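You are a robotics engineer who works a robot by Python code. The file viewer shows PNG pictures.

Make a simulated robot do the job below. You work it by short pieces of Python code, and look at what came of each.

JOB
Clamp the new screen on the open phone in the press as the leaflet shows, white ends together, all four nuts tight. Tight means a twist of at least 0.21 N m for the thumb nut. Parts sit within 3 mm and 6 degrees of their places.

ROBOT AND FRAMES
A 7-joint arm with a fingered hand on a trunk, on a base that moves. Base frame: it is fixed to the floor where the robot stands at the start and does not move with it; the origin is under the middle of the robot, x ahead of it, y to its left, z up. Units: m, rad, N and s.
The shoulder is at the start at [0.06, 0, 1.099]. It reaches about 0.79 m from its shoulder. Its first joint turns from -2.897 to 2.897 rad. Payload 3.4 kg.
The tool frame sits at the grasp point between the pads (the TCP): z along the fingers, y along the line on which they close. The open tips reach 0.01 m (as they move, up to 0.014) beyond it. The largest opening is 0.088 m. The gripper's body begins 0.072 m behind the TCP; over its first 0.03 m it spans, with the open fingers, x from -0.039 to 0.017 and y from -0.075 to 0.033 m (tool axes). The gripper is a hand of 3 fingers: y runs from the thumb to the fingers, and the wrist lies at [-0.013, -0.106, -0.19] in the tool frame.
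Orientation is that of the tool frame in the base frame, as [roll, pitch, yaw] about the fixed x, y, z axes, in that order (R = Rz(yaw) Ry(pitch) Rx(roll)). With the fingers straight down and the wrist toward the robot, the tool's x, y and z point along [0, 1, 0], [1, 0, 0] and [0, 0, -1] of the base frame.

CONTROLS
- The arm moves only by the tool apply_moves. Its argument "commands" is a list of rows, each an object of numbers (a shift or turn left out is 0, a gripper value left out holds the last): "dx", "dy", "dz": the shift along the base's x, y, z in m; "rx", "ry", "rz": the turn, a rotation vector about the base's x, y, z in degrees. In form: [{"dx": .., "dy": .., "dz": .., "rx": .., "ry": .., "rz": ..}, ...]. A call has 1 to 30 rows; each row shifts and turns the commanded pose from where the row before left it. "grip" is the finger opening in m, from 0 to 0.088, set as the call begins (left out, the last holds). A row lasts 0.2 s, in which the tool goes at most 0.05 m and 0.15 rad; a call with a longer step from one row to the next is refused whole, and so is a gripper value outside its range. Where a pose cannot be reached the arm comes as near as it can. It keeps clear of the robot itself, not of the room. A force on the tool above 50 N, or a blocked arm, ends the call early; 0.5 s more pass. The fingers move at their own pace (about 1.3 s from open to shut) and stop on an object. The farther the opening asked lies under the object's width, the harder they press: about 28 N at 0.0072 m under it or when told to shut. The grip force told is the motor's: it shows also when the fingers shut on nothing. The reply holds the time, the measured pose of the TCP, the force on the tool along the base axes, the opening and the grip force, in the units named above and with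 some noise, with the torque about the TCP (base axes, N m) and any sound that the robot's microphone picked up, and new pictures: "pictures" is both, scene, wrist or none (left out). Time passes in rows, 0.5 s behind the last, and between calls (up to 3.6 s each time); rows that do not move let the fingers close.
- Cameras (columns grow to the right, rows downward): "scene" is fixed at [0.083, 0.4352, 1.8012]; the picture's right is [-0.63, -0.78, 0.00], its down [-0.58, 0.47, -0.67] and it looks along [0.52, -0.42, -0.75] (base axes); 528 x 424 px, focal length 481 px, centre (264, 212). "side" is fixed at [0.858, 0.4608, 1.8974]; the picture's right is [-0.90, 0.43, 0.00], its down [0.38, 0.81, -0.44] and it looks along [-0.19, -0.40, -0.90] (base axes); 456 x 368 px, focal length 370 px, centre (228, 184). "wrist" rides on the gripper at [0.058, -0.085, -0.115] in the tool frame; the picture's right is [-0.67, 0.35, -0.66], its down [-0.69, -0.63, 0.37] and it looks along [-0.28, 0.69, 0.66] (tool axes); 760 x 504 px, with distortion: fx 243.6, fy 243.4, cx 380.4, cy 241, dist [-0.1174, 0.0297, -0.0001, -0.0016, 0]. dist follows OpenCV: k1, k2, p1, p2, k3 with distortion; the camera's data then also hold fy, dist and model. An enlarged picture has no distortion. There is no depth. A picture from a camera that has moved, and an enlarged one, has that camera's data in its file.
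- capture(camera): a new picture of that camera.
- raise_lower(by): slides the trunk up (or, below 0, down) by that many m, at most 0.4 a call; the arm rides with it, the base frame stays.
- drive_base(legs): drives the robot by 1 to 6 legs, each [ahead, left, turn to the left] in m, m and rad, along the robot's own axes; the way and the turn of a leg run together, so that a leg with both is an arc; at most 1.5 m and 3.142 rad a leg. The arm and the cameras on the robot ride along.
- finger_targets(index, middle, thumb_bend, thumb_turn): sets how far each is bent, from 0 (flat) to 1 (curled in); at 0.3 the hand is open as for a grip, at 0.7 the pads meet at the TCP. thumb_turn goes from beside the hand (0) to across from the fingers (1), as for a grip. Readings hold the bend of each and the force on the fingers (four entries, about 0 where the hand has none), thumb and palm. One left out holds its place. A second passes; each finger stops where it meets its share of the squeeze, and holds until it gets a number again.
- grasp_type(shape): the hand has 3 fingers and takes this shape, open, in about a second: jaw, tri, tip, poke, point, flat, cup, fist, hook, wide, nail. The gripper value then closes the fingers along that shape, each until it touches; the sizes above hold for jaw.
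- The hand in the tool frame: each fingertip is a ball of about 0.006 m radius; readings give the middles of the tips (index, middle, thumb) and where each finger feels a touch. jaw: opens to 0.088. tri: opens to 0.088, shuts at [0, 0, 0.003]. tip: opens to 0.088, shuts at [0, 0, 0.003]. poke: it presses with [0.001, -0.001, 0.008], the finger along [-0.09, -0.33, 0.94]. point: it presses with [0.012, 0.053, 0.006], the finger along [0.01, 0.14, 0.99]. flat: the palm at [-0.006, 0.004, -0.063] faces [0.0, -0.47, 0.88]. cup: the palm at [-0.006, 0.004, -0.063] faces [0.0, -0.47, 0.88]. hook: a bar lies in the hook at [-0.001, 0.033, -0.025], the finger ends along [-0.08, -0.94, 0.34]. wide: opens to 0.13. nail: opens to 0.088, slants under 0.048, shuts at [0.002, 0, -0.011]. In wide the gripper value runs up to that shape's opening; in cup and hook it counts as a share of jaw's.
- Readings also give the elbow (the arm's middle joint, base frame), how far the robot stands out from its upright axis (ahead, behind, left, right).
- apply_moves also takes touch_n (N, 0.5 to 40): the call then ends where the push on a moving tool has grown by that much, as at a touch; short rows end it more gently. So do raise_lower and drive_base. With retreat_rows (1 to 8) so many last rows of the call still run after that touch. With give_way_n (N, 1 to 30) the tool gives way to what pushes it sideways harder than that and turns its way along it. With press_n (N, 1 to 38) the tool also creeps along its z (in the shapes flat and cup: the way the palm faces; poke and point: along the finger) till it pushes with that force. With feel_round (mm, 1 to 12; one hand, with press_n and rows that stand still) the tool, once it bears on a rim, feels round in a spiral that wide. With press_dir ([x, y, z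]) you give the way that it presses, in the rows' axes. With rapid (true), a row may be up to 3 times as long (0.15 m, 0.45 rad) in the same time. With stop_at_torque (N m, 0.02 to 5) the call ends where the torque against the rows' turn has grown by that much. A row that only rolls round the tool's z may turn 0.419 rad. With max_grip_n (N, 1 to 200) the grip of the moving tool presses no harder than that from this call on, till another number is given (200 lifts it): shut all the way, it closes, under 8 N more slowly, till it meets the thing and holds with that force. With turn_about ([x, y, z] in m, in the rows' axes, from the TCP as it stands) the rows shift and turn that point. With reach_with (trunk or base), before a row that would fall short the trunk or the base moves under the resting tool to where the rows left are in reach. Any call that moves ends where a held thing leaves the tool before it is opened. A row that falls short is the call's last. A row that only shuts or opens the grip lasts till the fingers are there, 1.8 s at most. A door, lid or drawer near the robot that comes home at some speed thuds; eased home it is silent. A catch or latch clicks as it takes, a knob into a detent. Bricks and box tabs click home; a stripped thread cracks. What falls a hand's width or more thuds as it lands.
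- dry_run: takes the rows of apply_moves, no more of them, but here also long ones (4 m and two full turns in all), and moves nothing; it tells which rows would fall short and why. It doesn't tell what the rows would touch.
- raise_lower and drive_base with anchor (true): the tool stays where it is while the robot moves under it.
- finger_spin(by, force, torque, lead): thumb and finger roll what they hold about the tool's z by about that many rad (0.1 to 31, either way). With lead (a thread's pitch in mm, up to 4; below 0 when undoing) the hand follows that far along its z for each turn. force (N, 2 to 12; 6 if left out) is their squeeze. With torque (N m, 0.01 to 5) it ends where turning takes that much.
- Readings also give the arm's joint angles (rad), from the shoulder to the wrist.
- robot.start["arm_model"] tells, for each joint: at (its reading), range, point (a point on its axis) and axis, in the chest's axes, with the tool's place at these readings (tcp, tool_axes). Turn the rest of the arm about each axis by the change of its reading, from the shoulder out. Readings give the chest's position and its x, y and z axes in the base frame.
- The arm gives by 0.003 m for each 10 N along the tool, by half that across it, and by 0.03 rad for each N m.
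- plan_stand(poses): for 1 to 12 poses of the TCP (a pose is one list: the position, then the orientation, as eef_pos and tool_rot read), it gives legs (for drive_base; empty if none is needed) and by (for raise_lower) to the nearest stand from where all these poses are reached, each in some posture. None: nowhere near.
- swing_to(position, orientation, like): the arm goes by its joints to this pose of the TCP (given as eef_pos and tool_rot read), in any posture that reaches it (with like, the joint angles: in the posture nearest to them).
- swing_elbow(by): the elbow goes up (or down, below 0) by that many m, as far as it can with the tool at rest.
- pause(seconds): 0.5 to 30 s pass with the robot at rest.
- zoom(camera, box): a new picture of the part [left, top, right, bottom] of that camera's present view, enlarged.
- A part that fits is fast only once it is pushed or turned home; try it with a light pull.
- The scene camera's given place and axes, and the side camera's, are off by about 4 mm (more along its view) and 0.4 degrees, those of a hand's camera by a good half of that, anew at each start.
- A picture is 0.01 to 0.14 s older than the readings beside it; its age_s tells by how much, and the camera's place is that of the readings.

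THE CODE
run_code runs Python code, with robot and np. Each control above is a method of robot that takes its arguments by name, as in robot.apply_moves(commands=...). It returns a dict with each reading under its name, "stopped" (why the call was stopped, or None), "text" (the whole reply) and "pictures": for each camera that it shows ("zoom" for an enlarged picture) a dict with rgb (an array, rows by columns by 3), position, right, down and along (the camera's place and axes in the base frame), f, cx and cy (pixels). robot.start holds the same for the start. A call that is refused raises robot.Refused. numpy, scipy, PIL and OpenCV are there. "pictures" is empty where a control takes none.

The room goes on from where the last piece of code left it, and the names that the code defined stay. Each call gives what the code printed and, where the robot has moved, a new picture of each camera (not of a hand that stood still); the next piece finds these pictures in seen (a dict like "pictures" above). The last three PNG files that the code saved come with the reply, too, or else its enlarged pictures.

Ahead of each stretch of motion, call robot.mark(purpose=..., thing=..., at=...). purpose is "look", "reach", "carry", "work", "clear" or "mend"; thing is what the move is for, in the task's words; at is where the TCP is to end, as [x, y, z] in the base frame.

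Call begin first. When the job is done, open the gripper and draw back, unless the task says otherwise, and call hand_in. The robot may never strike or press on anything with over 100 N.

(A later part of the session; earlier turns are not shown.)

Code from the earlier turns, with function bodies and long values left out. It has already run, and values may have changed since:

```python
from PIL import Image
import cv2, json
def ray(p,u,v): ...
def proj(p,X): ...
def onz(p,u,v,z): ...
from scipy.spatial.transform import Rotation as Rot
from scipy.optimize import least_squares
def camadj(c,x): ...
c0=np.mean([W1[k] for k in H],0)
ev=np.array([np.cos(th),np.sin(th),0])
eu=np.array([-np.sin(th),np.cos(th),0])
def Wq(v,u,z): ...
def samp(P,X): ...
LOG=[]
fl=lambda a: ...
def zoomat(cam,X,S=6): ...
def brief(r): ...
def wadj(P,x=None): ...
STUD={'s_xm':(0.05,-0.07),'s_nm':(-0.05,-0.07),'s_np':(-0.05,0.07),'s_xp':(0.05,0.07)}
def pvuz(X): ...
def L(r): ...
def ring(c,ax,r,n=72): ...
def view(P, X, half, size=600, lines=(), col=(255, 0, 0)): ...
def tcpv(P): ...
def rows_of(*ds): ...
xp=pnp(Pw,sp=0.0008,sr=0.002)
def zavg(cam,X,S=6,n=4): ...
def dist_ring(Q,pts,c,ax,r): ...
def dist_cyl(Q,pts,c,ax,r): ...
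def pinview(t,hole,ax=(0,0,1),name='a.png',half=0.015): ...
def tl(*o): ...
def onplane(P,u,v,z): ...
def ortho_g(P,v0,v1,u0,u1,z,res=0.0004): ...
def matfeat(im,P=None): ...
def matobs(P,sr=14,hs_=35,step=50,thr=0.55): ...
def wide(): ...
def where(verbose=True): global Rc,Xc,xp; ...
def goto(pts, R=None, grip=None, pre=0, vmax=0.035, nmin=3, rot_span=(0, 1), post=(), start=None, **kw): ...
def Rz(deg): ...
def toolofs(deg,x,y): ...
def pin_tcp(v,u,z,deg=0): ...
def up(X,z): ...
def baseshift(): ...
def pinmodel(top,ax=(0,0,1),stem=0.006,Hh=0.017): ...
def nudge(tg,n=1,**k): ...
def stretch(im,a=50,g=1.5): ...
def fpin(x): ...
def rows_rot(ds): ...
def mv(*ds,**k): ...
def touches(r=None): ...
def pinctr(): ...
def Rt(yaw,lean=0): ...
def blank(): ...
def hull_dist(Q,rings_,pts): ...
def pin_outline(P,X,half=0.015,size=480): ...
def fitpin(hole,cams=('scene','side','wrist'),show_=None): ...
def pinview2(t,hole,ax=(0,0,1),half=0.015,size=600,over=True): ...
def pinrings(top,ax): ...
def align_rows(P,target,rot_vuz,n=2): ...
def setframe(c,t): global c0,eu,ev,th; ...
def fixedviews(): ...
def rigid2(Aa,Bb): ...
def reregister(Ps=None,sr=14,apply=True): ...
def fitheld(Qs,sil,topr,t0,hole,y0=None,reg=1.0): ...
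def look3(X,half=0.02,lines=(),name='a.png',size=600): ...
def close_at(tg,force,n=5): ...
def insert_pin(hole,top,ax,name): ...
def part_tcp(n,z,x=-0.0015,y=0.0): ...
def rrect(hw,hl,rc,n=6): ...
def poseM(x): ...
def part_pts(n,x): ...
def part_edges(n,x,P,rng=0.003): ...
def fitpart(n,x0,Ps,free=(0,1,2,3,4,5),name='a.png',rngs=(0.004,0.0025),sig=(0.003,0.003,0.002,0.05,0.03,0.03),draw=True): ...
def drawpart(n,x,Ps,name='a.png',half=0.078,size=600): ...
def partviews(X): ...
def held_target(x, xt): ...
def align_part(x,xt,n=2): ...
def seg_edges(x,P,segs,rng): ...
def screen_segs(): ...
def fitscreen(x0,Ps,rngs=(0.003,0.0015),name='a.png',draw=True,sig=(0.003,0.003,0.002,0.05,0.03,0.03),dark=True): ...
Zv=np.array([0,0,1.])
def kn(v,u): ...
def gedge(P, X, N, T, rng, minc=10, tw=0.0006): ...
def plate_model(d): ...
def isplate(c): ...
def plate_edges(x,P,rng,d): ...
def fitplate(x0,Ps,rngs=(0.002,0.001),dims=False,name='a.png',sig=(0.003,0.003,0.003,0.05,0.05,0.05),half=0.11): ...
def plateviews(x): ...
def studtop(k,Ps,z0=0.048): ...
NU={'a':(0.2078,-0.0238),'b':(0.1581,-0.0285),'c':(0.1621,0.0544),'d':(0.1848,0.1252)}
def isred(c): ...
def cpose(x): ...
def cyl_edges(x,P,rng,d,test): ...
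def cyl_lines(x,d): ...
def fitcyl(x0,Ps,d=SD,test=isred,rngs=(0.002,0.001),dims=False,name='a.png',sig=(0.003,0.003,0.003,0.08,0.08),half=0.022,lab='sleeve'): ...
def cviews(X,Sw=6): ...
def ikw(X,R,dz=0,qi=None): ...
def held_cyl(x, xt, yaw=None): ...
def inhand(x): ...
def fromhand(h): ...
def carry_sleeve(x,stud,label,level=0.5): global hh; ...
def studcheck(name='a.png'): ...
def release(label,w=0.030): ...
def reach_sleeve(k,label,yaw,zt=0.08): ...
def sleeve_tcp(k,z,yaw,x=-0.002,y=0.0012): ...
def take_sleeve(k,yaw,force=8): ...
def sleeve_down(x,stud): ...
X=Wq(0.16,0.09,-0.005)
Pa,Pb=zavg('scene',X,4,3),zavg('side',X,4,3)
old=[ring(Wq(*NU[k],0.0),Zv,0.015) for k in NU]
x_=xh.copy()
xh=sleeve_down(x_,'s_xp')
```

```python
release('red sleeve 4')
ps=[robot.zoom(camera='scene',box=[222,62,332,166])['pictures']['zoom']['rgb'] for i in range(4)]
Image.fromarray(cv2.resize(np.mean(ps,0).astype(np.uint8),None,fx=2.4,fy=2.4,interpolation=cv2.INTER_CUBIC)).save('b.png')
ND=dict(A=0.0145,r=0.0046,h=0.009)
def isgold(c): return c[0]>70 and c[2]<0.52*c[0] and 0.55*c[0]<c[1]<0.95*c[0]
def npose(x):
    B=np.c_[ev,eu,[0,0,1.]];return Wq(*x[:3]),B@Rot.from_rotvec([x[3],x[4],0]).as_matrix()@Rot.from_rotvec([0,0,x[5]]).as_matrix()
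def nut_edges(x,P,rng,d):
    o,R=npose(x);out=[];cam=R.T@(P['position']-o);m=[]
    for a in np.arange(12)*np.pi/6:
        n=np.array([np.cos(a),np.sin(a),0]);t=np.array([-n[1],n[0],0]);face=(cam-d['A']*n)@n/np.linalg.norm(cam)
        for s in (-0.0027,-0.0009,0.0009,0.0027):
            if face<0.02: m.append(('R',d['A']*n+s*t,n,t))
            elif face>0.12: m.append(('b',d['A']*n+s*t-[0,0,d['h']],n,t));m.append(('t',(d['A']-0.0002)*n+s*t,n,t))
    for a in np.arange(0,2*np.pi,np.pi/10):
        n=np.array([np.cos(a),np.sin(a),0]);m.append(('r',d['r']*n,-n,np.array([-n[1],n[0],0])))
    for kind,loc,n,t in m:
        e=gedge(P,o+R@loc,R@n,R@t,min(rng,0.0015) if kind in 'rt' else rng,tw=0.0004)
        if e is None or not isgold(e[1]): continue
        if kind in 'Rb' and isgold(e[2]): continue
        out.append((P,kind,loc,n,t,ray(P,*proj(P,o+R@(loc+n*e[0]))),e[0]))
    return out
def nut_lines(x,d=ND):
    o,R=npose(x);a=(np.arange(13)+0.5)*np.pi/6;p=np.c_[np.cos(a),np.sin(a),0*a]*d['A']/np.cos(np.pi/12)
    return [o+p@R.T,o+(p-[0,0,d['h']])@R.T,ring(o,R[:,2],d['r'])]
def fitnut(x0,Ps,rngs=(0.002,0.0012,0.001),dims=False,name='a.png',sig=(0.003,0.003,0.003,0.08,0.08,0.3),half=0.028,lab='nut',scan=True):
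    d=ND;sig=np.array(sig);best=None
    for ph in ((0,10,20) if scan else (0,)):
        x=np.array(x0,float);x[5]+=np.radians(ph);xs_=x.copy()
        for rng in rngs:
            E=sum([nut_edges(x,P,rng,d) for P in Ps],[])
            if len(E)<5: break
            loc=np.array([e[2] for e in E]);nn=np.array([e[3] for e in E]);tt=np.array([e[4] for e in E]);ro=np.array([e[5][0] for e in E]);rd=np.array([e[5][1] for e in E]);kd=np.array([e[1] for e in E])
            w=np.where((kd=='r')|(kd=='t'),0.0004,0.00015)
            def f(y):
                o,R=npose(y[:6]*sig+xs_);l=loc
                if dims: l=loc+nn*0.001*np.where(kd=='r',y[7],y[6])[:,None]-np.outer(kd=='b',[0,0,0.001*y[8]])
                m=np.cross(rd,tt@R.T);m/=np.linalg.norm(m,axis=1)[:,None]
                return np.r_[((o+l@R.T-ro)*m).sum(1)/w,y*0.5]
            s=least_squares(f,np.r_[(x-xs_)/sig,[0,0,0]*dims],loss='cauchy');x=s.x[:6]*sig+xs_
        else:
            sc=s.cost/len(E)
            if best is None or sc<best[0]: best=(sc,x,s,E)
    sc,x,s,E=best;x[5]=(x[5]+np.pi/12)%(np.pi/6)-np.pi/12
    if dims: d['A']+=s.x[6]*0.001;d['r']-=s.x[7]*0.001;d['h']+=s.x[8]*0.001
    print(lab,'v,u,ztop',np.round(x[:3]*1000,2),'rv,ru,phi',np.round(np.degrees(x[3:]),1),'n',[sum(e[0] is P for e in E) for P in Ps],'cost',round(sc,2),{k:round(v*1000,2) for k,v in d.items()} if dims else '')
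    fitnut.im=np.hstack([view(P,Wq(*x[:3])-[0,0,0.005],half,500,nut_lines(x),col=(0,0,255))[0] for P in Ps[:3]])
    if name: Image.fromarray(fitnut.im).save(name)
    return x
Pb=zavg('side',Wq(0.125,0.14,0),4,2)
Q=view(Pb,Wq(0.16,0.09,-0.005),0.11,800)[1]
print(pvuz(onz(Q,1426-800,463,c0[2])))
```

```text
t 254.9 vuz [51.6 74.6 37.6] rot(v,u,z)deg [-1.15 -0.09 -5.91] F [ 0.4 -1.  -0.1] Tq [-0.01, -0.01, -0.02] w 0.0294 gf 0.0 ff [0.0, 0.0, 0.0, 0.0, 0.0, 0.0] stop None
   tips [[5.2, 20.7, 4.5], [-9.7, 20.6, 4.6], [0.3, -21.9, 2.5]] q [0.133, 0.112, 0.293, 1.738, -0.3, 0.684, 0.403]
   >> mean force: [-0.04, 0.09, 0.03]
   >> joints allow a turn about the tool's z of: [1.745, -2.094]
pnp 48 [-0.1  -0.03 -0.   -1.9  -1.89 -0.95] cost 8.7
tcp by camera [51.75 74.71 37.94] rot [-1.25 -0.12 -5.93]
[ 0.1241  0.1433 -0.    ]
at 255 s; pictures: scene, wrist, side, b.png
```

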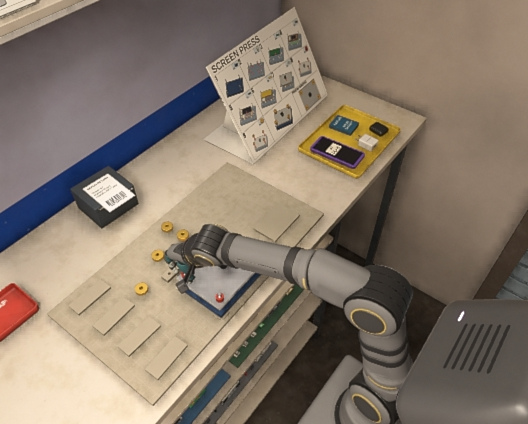

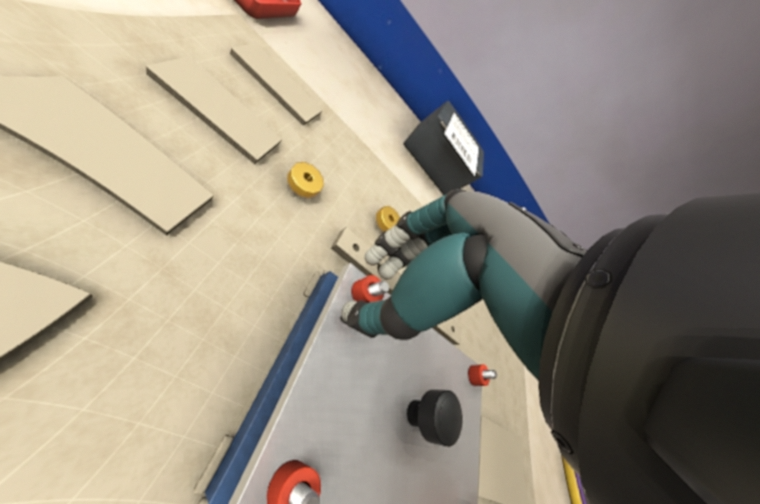

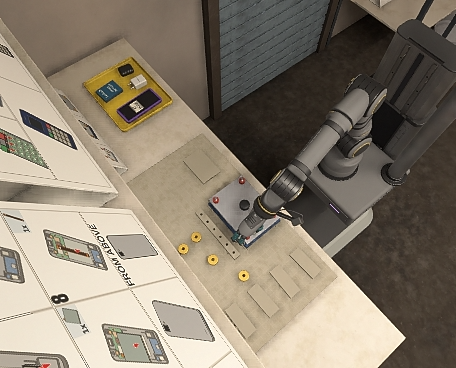

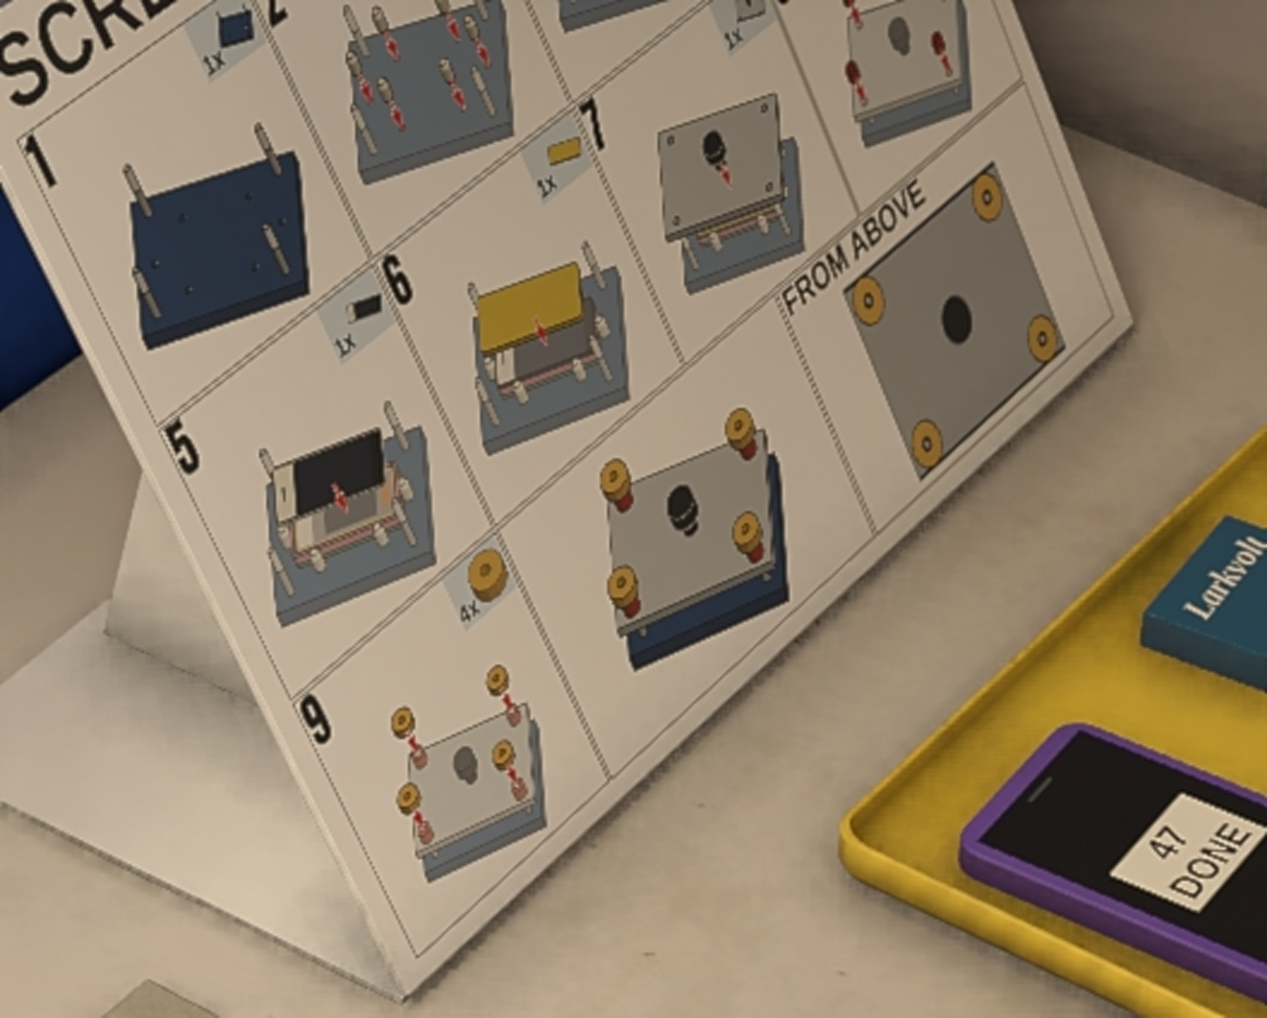

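```python
NU['d']=(0.1241,0.1433)
XN={};ims=[]
for k in 'dcab':
    x=[*NU[k],0.0002,0,0,0];Pv=cviews(Wq(*x[:3]),5)
    XN[k]=fitnut(x,Pv if k=='d' else Pv[:2]+Pv[:1]*0,dims=(k=='d'),sig=(0.003,0.003,0.003,1e-4,1e-4,0.3),lab=k)
    im=fitnut.im[60:440];ims.append(np.hstack([im,np.zeros((380,1500-im.shape[1],3),np.uint8)]))
Image.fromarray(np.vstack(ims)).save('a.png')
x1=fitcyl([0.05,0.07,0.0385,0,0],cviews(Wq(0.05,0.07,0.038)),name='b.png')
```

```text
d v,u,ztop [124.22 143.53  -0.35] rv,ru,phi [ 0.  -0.   4.7] n [88, 72, 88] cost 0.28 {'A': np.float64(14.2), 'r': np.float64(4.57), 'h': np.float64(9.1)}
c v,u,ztop [162.02  54.56  -0.39] rv,ru,phi [-0.  -0.  -6.1] n [84, 80] cost 0.23 
a v,u,ztop [207.5  -23.8   -0.26] rv,ru,phi [ -0.   -0.  -12.1] n [84, 80] cost 0.32 
b v,u,ztop [157.91 -28.46  -0.45] rv,ru,phi [ -0.   -0.  -13.1] n [83, 76] cost 0.29 
sleeve v,u,ztop [50.88 70.42 38.59] rv,ru [-0.8 -0.2] n [26, 20, 67] mad 0.097
at 255 s; pictures: a.png, b.png
```

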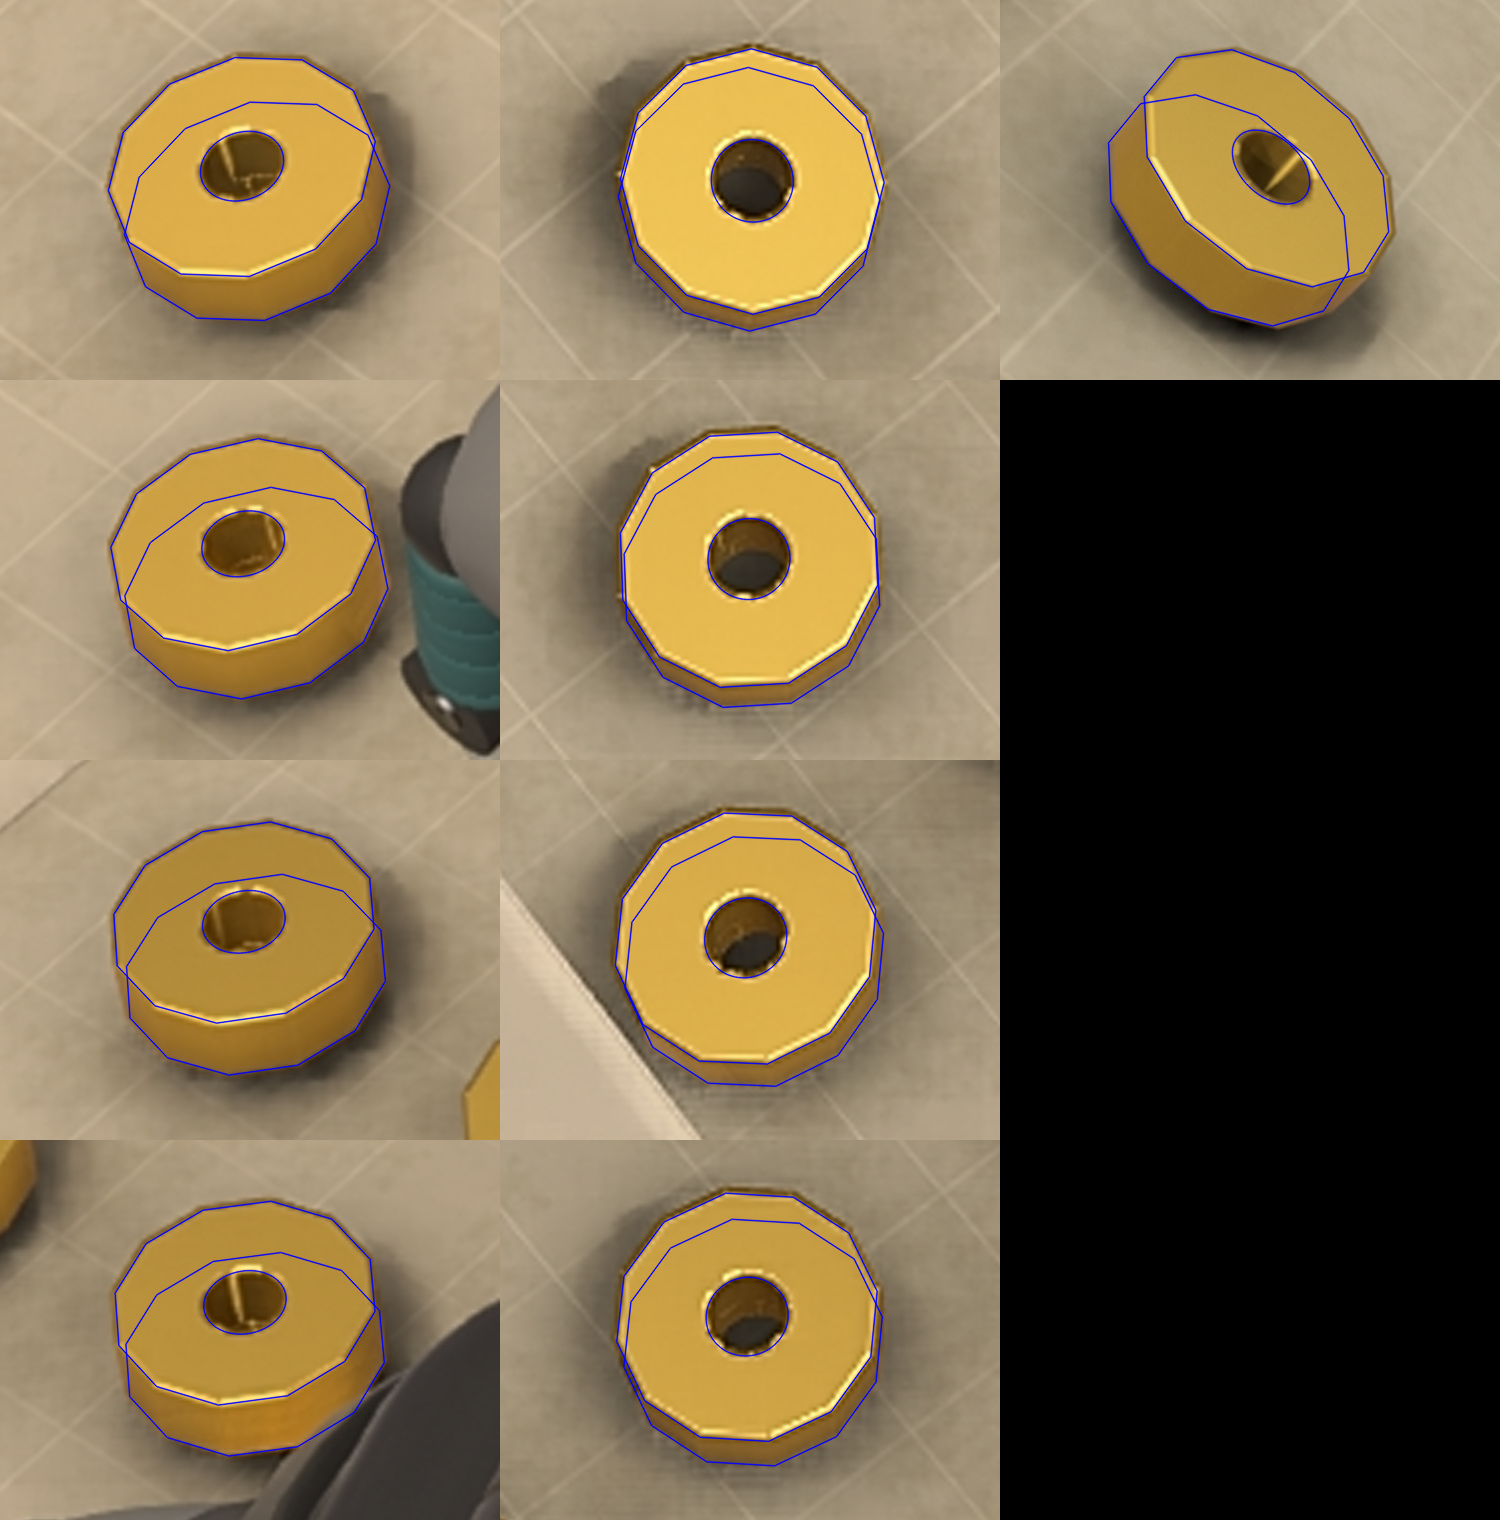

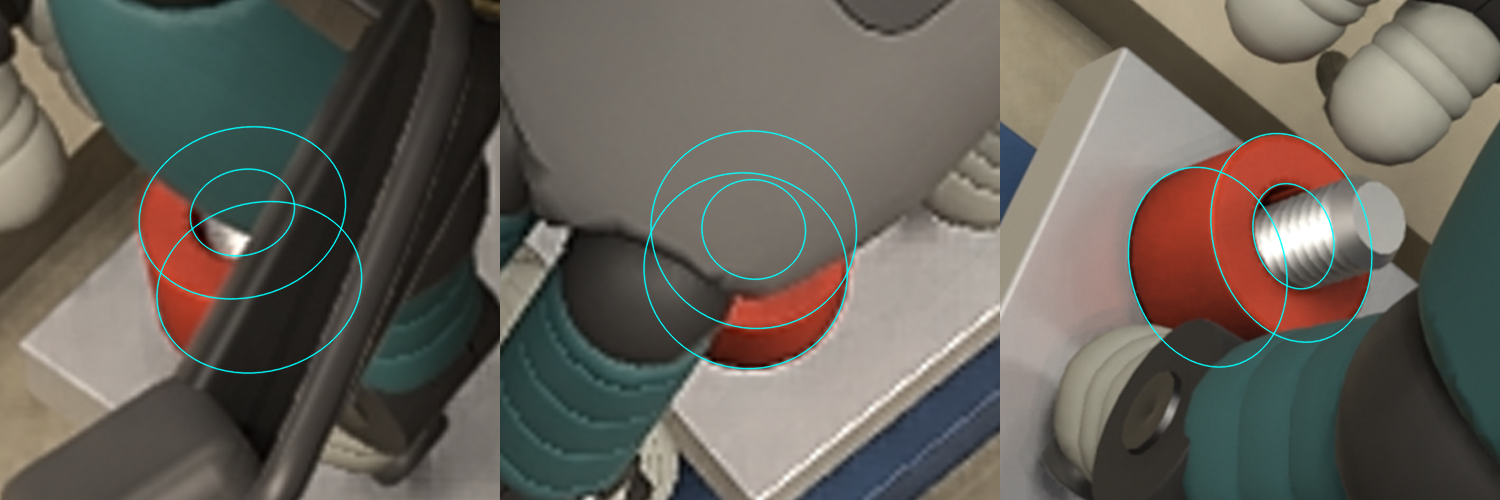

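```python
X=Wq(0.05,0.07,0.043);P=camadj(wadj(zoomat('wrist',X,6)),xp)
dcam=P['position']-X;dcam[2]=0;dcam/=np.linalg.norm(dcam)
zs=np.arange(0.039,0.047,0.00002);prof=samp(P,up(X,0)+dcam*0.004+zs[:,None]*Zv).mean(1)
from scipy.ndimage import gaussian_filter1d as gf1
pr=prof-gf1(prof,40);ps_=np.arange(0.6,3,0.01);amp=[abs((pr*np.exp(2j*np.pi*zs*1000/p)).sum()) for p in ps_];print('pitch',ps_[np.argmax(amp)])
def nut_tcp(k,z,yaw,x=0.0,y=0.0):
    o=toolofs(yaw,x,y);return Wq(XN[k][0]-o[0],XN[k][1]-o[1],z)
yw=np.degrees(XN['c'][5])
tg=nut_tcp('c',0.032,yw)
robot.mark(purpose='reach',thing='thumb nut 1',at=fl(up(tg,-0.002)))
a=up(Xc,0.075);b=up(tg,0.07)
goto([up(Xc,0.062),a*0.95+b*0.05,(a+b)/2,b,tg],Rt(yw),rot_span=(0.15,0.9))
r=L(robot.grasp_type(shape='tip'));brief(r)
where()
look3(Xc,0.07)
```

```text
pitch 1.2400000000000007
t 257.2 vuz [161.2  53.7  31.8] rot(v,u,z)deg [-0.01 -0.21 -6.03] F [-0.8 -0.4 -0.5] Tq [0.02, 0.01, -0.02] w 0.0294 gf 0.1 ff [0.1, 0.0, 0.0, 0.0, 0.0, 0.1] stop None
   tips [[5.2, 20.7, 4.5], [-9.7, 20.6, 4.6], [0.3, -21.9, 2.5]] q [0.138, 0.565, 0.318, 1.154, -0.37, 0.822, 0.33]
   >> joints allow a turn about the tool's z of: [0.873, -1.047]
t 258.1 vuz [161.4  53.7  32. ] rot(v,u,z)deg [ 0.1  -0.21 -6.03] F [-0.1 -0.4 -0.5] Tq [-0.01, 0.0, -0.01] w 0.08 gf 0.0 ff [0.0, 0.0, 0.0, 0.1, 0.1, 0.0] stop None
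   tips [[0.2, 46.4, 2.6], [-7.9, -3.4, -37.7], [0.1, -48.5, 2.2]] q [0.138, 0.565, 0.318, 1.154, -0.368, 0.824, 0.33]
pnp 67 [ 0.18  1.78 -1.1  -2.56 -0.43 -1.16] cost 9.9
tcp by camera [162.08  54.13  31.56] rot [-0.24 -0.22 -5.9 ]
at 262 s; pictures: scene, wrist, side, a.png
```

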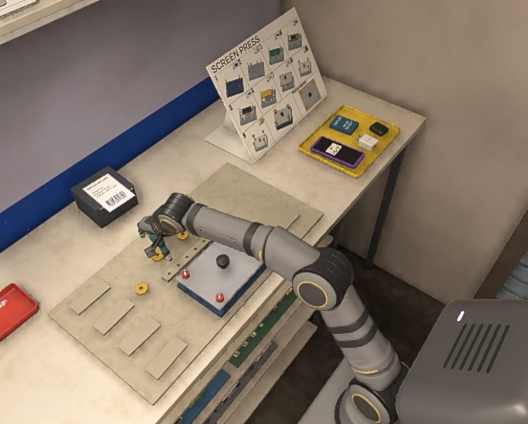

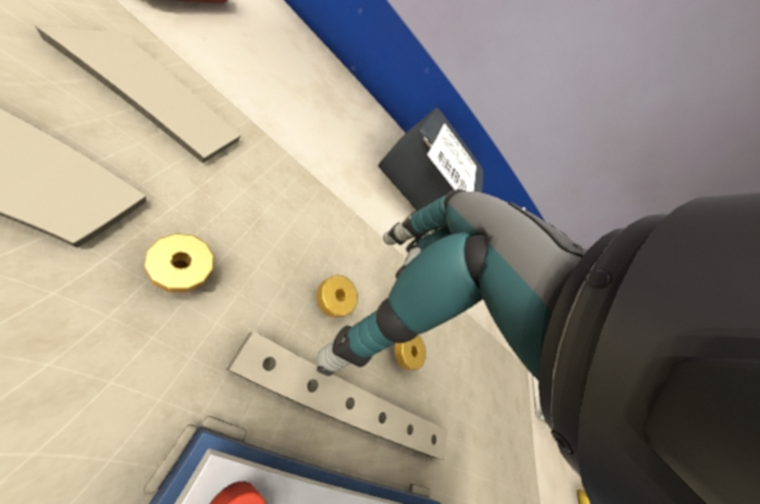

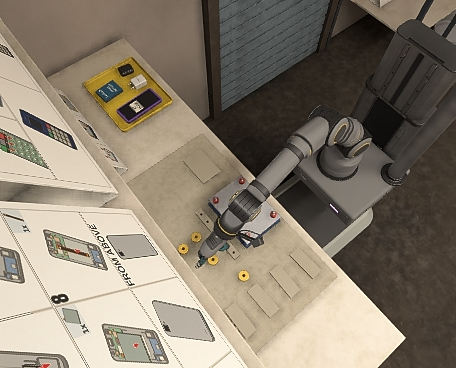

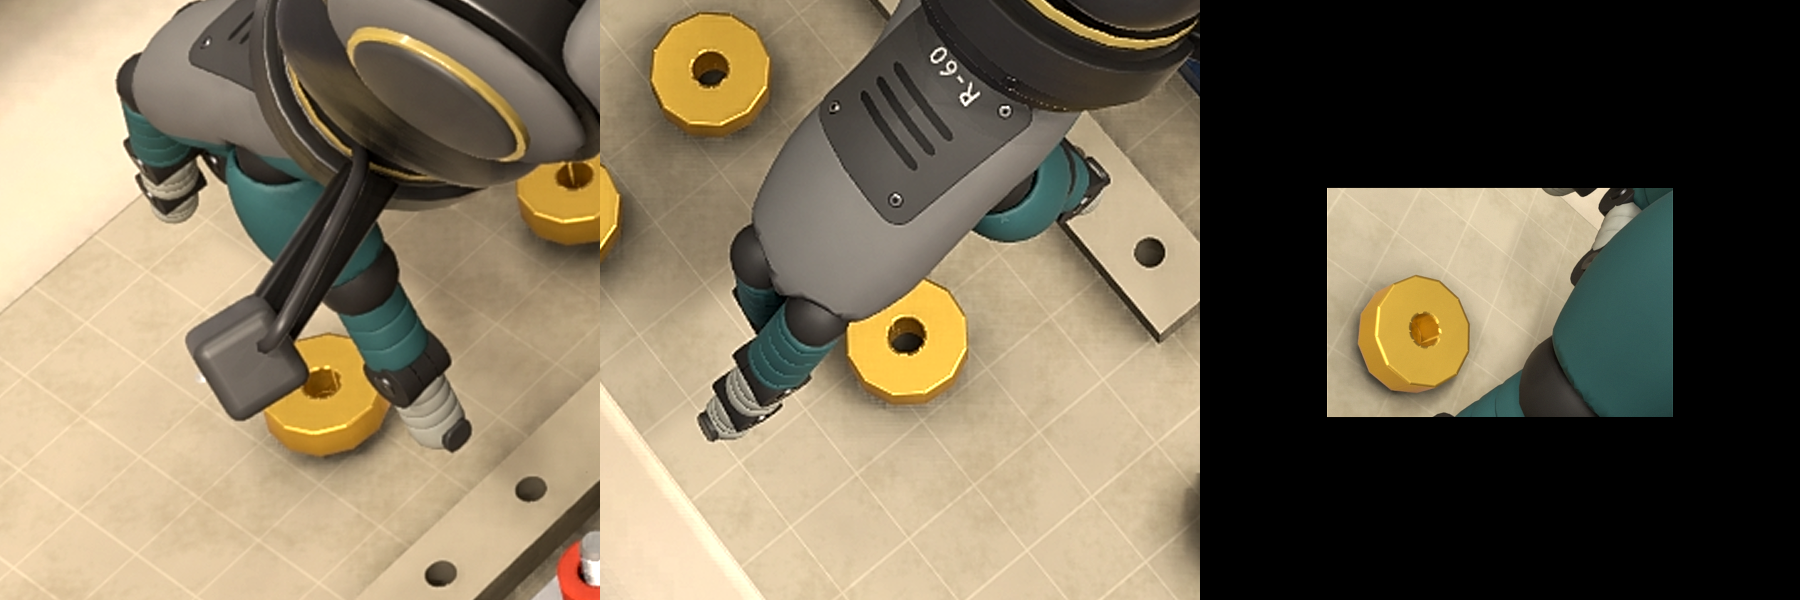

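```python
XN['c']=fitnut(XN['c'],cviews(Wq(*XN['c'][:3]),5),sig=(0.003,0.003,0.003,1e-4,1e-4,0.3),name=None,scan=False)
tg=nut_tcp('c',-0.0013,yw,0,-0.0005)
goto([up(tg,0.015),tg],None,vmax=0.011,grip=0.040)
where()
XN['c']=fitnut(XN['c'],cviews(Wq(*XN['c'][:3]),4),sig=(0.003,0.003,0.003,1e-4,1e-4,0.3),scan=False,half=0.035)
```

```text
nut v,u,ztop [162.    54.52  -0.23] rv,ru,phi [-0.  -0.  -6.3] n [67, 67, 88] cost 0.3 
t 268.1 vuz [162.1  55.8  -0.8] rot(v,u,z)deg [-0.01 -0.21 -6.03] F [1.  0.4 0.1] Tq [-0.01, 0.0, -0.02] w 0.0388 gf 0.1 ff [0.0, 0.1, 0.0, 0.0, 0.1, 0.0] stop None
   tips [[0.5, 25.1, 2.9], [-7.6, -2.7, -40.5], [-0.1, -25.4, 2.1]] q [0.133, 0.574, 0.297, 1.241, -0.386, 0.728, 0.361]
   >> joints allow a turn about the tool's z of: [1.047, -1.047]
pnp 52 [ 0.76  0.18 -0.97 -3.4  -3.89 -0.44] cost 6.8
tcp by camera [161.93  54.57  -0.35] rot [-0.23 -0.2  -5.91]
nut v,u,ztop [161.98  54.65   0.28] rv,ru,phi [-0.  -0.  -7.2] n [19, 49, 80] cost 0.32
at 268 s; pictures: scene, wrist, side, a.png
```

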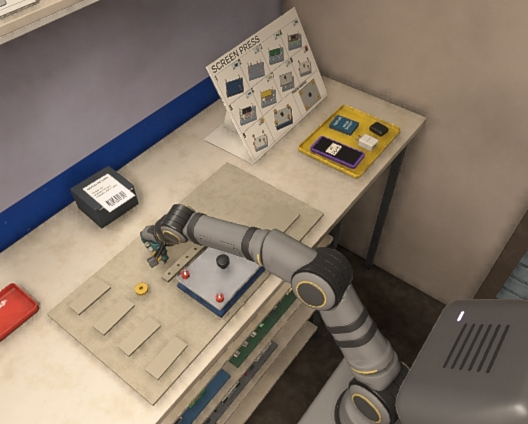

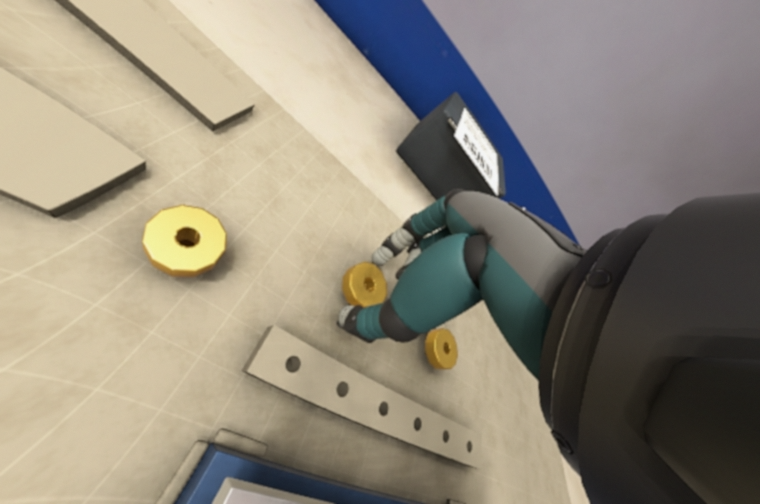

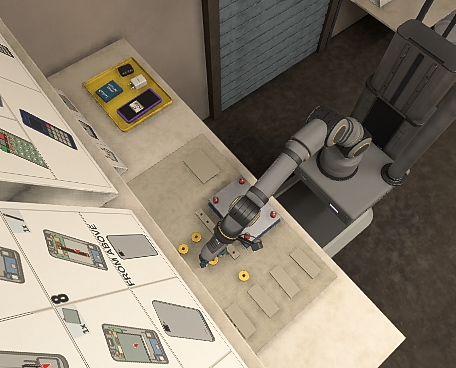

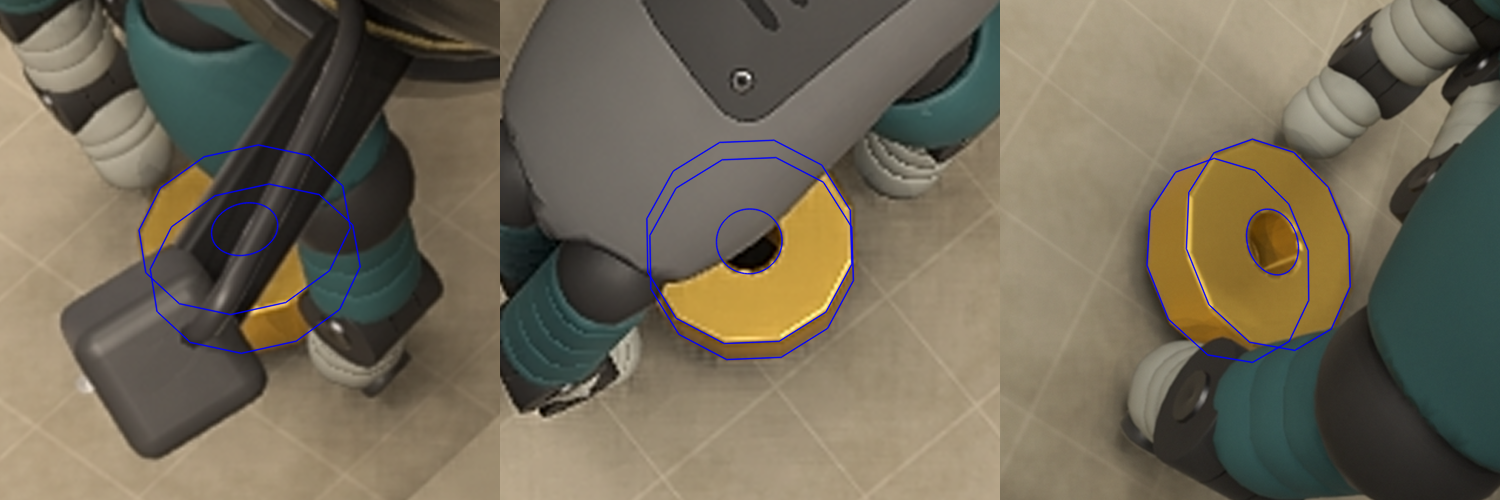

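```python
tg=nut_tcp('c',-0.0016,yw,0,0)
close_at(tg,8,n=4)
where()
xn=fitnut(XN['c'],cviews(Wq(*XN['c'][:3]),4),scan=False,half=0.035)
print('in tool',np.round(Rc.T@(Wq(*xn[:3])-Xc)*1000,1))
```

```text
t 269.7 vuz [163.4  55.3  -2.3] rot(v,u,z)deg [ 0.1  -0.21 -6.03] F [0.4 0.3 0.3] Tq [0.02, -0.02, -0.01] w 0.0244 gf 8.8 ff [7.6, 0.0, 0.1, 0.0, 7.5, 0.1] stop None
   tips [[0.0, 17.0, 3.1], [-7.5, -3.2, -44.5], [0.1, -17.3, 2.6]] q [0.131, 0.578, 0.297, 1.241, -0.387, 0.724, 0.365]
   >> mean force: [-0.2, -0.08, 0.15]
   >> touch: [[0.0008, 0.0143, 0.0031], -, [0.0002, -0.014, 0.0012]]
   >> joints allow a turn about the tool's z of: [1.047, -1.047]
pnp 52 [ 0.31  0.05 -1.47 -2.27 -1.51 -0.3 ] cost 5.4
tcp by camera [162.48  54.95  -2.26] rot [-0.22 -0.2  -5.9 ]
nut v,u,ztop [162.72  54.77   0.25] rv,ru,phi [ 0.5 -2.  -3.9] n [12, 41, 65] cost 0.27 
in tool [-0.2  0.3 -2.5]
at 270 s; pictures: scene, wrist, side, a.png
```

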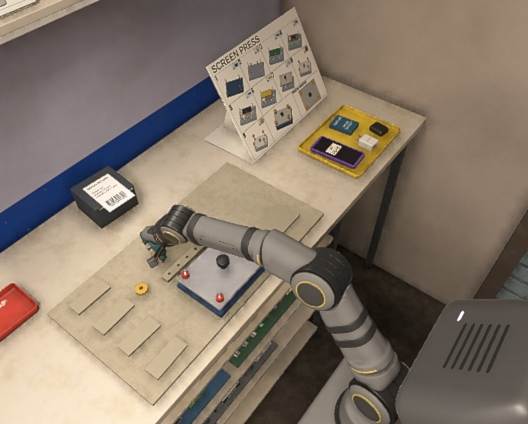

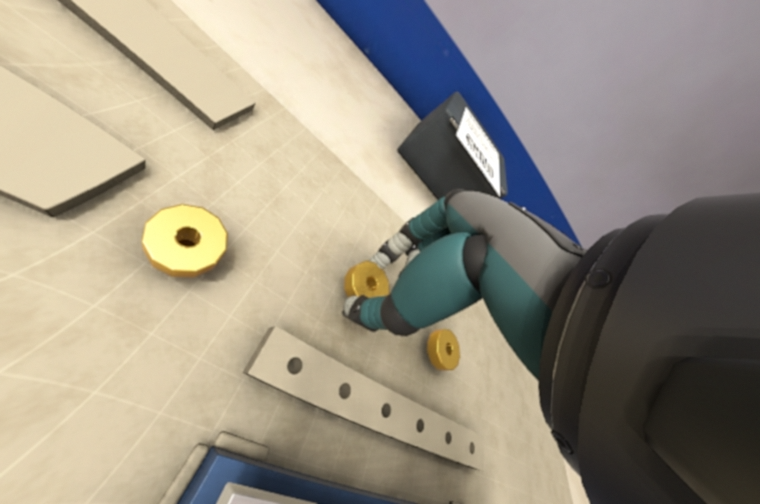

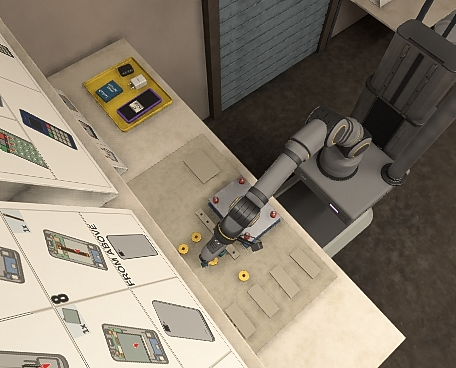

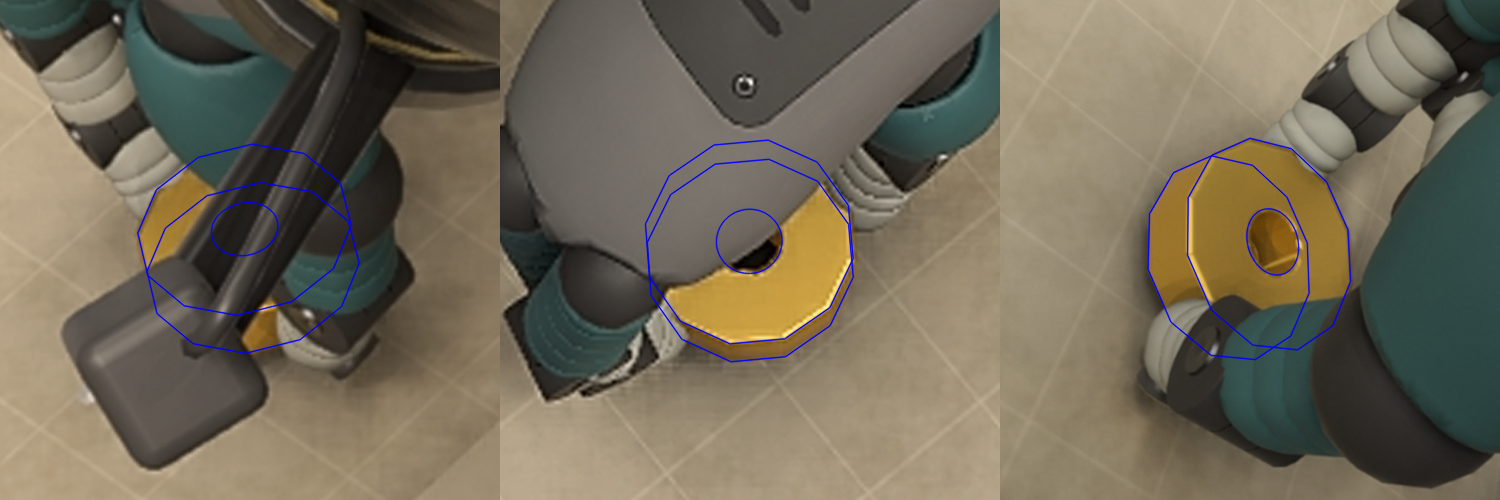

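```python
def nut_inhand(x):
    o,R=npose(x);return Rc.T@(o-Xc),Rc.T@R
def nut_fromhand(h):
    o=Xc+Rc@h[0];R=np.c_[ev,eu,Zv].T@Rc@h[1];a=R[:,2]
    return np.r_[pvuz(o),-a[1],a[0],np.arctan2(R[1,0],R[0,0])]
def carry_nut(x,stud,label,yaw=-8):
    global hh
    hh=nut_inhand(x);Rg=Rt(yaw)
    tg=Wq(*STUD[stud],0.0652)-Rg@hh[0]
    robot.mark(purpose='carry',thing=label,at=fl(up(tg,0.058)))
    a=up(Xc,0.086);b=up(tg,0.086)
    goto([up(Xc,0.04),a*0.9+b*0.1,(a+b)/2,a*0.1+b*0.9,up(tg,0.077),tg],Rg,rot_span=(0.1,0.8),vmax=0.032)
    where()
    x=nut_fromhand(hh);x=fitnut(x,cviews(Wq(*x[:3]),4),half=0.035,rngs=(0.003,0.0015,0.001))
    print('in tool',np.round(Rc.T@(Wq(*x[:3])-Xc)*1000,1));return x
xn=carry_nut(xn,'s_nm','thumb nut 1')
```

```text
t 273.3 vuz [-51.4 -68.7  66. ] rot(v,u,z)deg [-0.35 -0.13 -7.75] F [-0.9 -0.2 -1.1] Tq [0.04, 0.02, -0.02] w 0.0244 gf 8.1 ff [7.5, 0.0, 0.0, 0.0, 7.5, 0.0] stop None
   tips [[0.0, 17.0, 3.1], [-7.2, -1.5, -49.3], [-1.2, -19.0, 1.9]] q [0.489, -0.243, 0.129, 2.018, 0.251, 0.744, -0.365]
   >> touch: [[0.0, 0.014, 0.0027], -, [-0.001, -0.0146, 0.0025]]
   >> joints allow a turn about the tool's z of: [2.269, -2.094]
pnp 48 [-1.74 -0.47 -0.5  -1.73 -2.2  -0.68] cost 7.2
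tcp by camera [-51.24 -70.04  64.79] rot [-0.41 -0.1  -7.75]
nut v,u,ztop [-51.17 -70.57  67.72] rv,ru,phi [-1.8  0.1 -7. ] n [55, 66, 64] cost 0.36 
in tool [-0.5  0.1 -2.9]
at 273 s; pictures: scene, wrist, side, a.png
```

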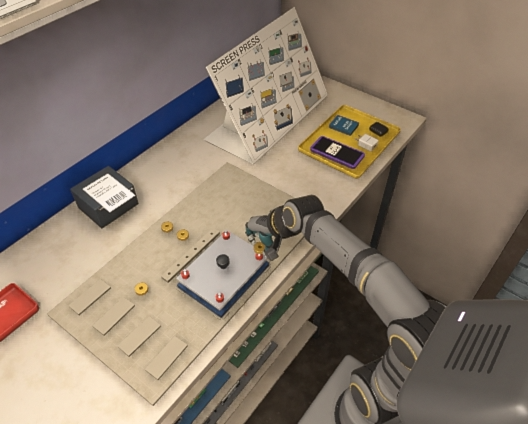

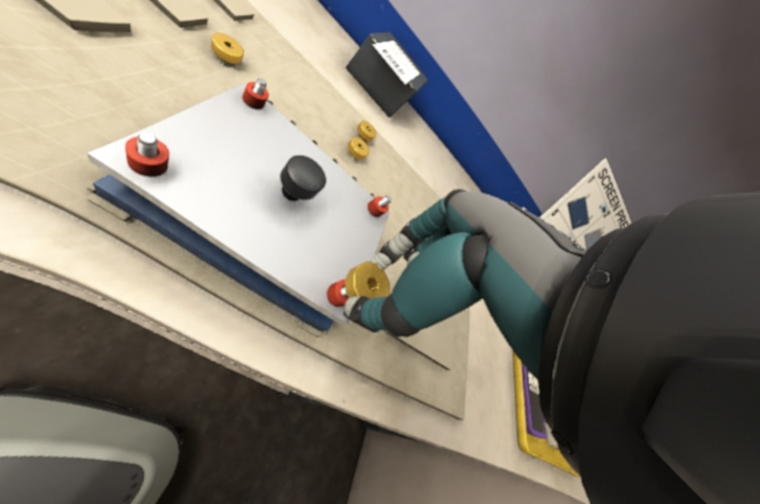

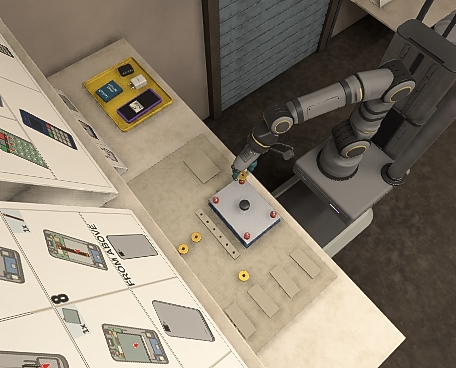

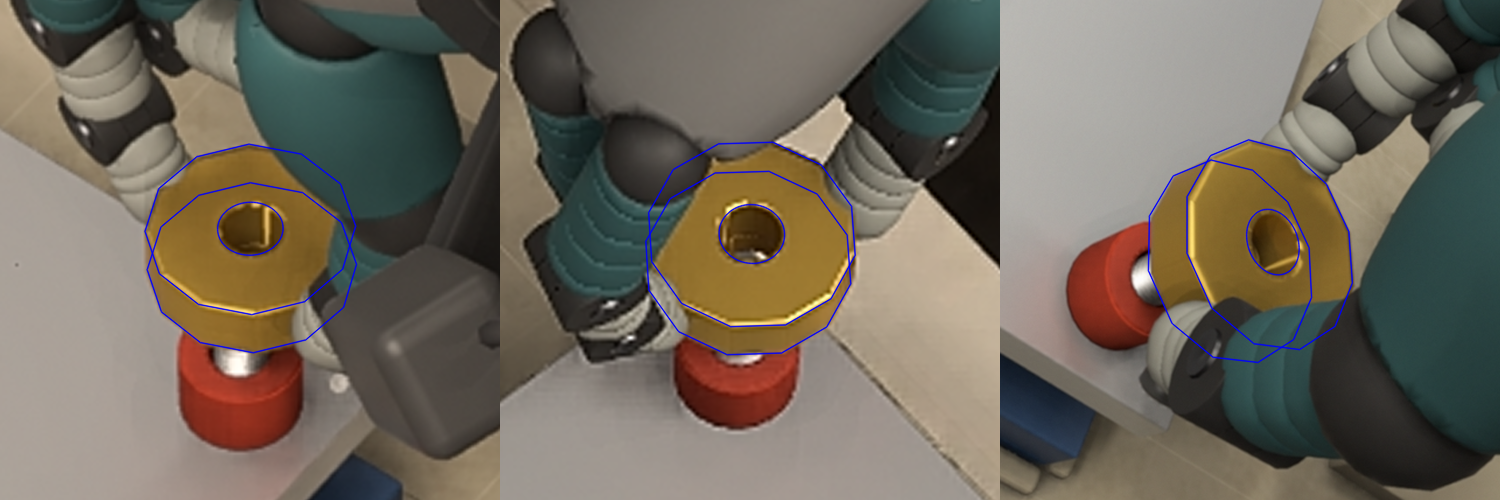

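```python
def nut_down(x,stud,extra=0.005,tn=2.5):
    inh=nut_inhand(x)
    o,R=npose(x);b=pvuz(o-R[:,2]*0.011);d=np.array(STUD[stud])-b[:2];H=x[2]-0.062
    print('correction',np.round(d*1000,2),'to the tip',round(H*1000,1))
    rows=[(d[0]*0.6,d[1]*0.6,-(H-0.001)*0.35),(d[0]*0.4,d[1]*0.4,-(H-0.001)*0.35),(0,0,-(H-0.001)*0.3)]+[(0,0,-0.0008)]*int((extra+0.001)/0.0008)
    mv(*rows,touch_n=tn)
    where()
    x=nut_fromhand(inh);x=fitnut(x,cviews(Wq(*x[:3]),4),half=0.035,scan=False)
    print('in tool',np.round(Rc.T@(Wq(*x[:3])-Xc)*1000,1));return x
xn=nut_down(xn,'s_nm')
```

```text
correction [1.18 0.91] to the tip 5.7
t 275.5 vuz [-50.  -69.1  55.6] rot(v,u,z)deg [-0.35 -0.13 -7.75] F [-0.4 -0.1  1.3] Tq [0.03, -0.03, 0.01] w 0.0244 gf 8.2 ff [7.4, 0.0, 0.1, 0.0, 7.7, 0.0] stop None
   tips [[0.0, 17.0, 3.1], [-7.2, -1.5, -49.3], [-1.2, -19.0, 1.9]] q [0.485, -0.232, 0.133, 2.042, 0.253, 0.709, -0.368]
   >> touch: [[0.0005, 0.0139, 0.0025], -, [-0.0017, -0.0145, 0.0016]]
   >> joints allow a turn about the tool's z of: [2.269, -2.269]
pnp 45 [-1.29 -0.16 -0.32 -2.98 -1.18 -0.26] cost 6.3
tcp by camera [-49.71 -69.09  54.66] rot [-0.42 -0.1  -7.74]
nut v,u,ztop [-49.76 -69.91  57.54] rv,ru,phi [-1.3 -1.7 -4.6] n [65, 58, 65] cost 0.33 
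in tool [-0.8  0.1 -2.9]
at 276 s; pictures: scene, wrist, side, a.png
```

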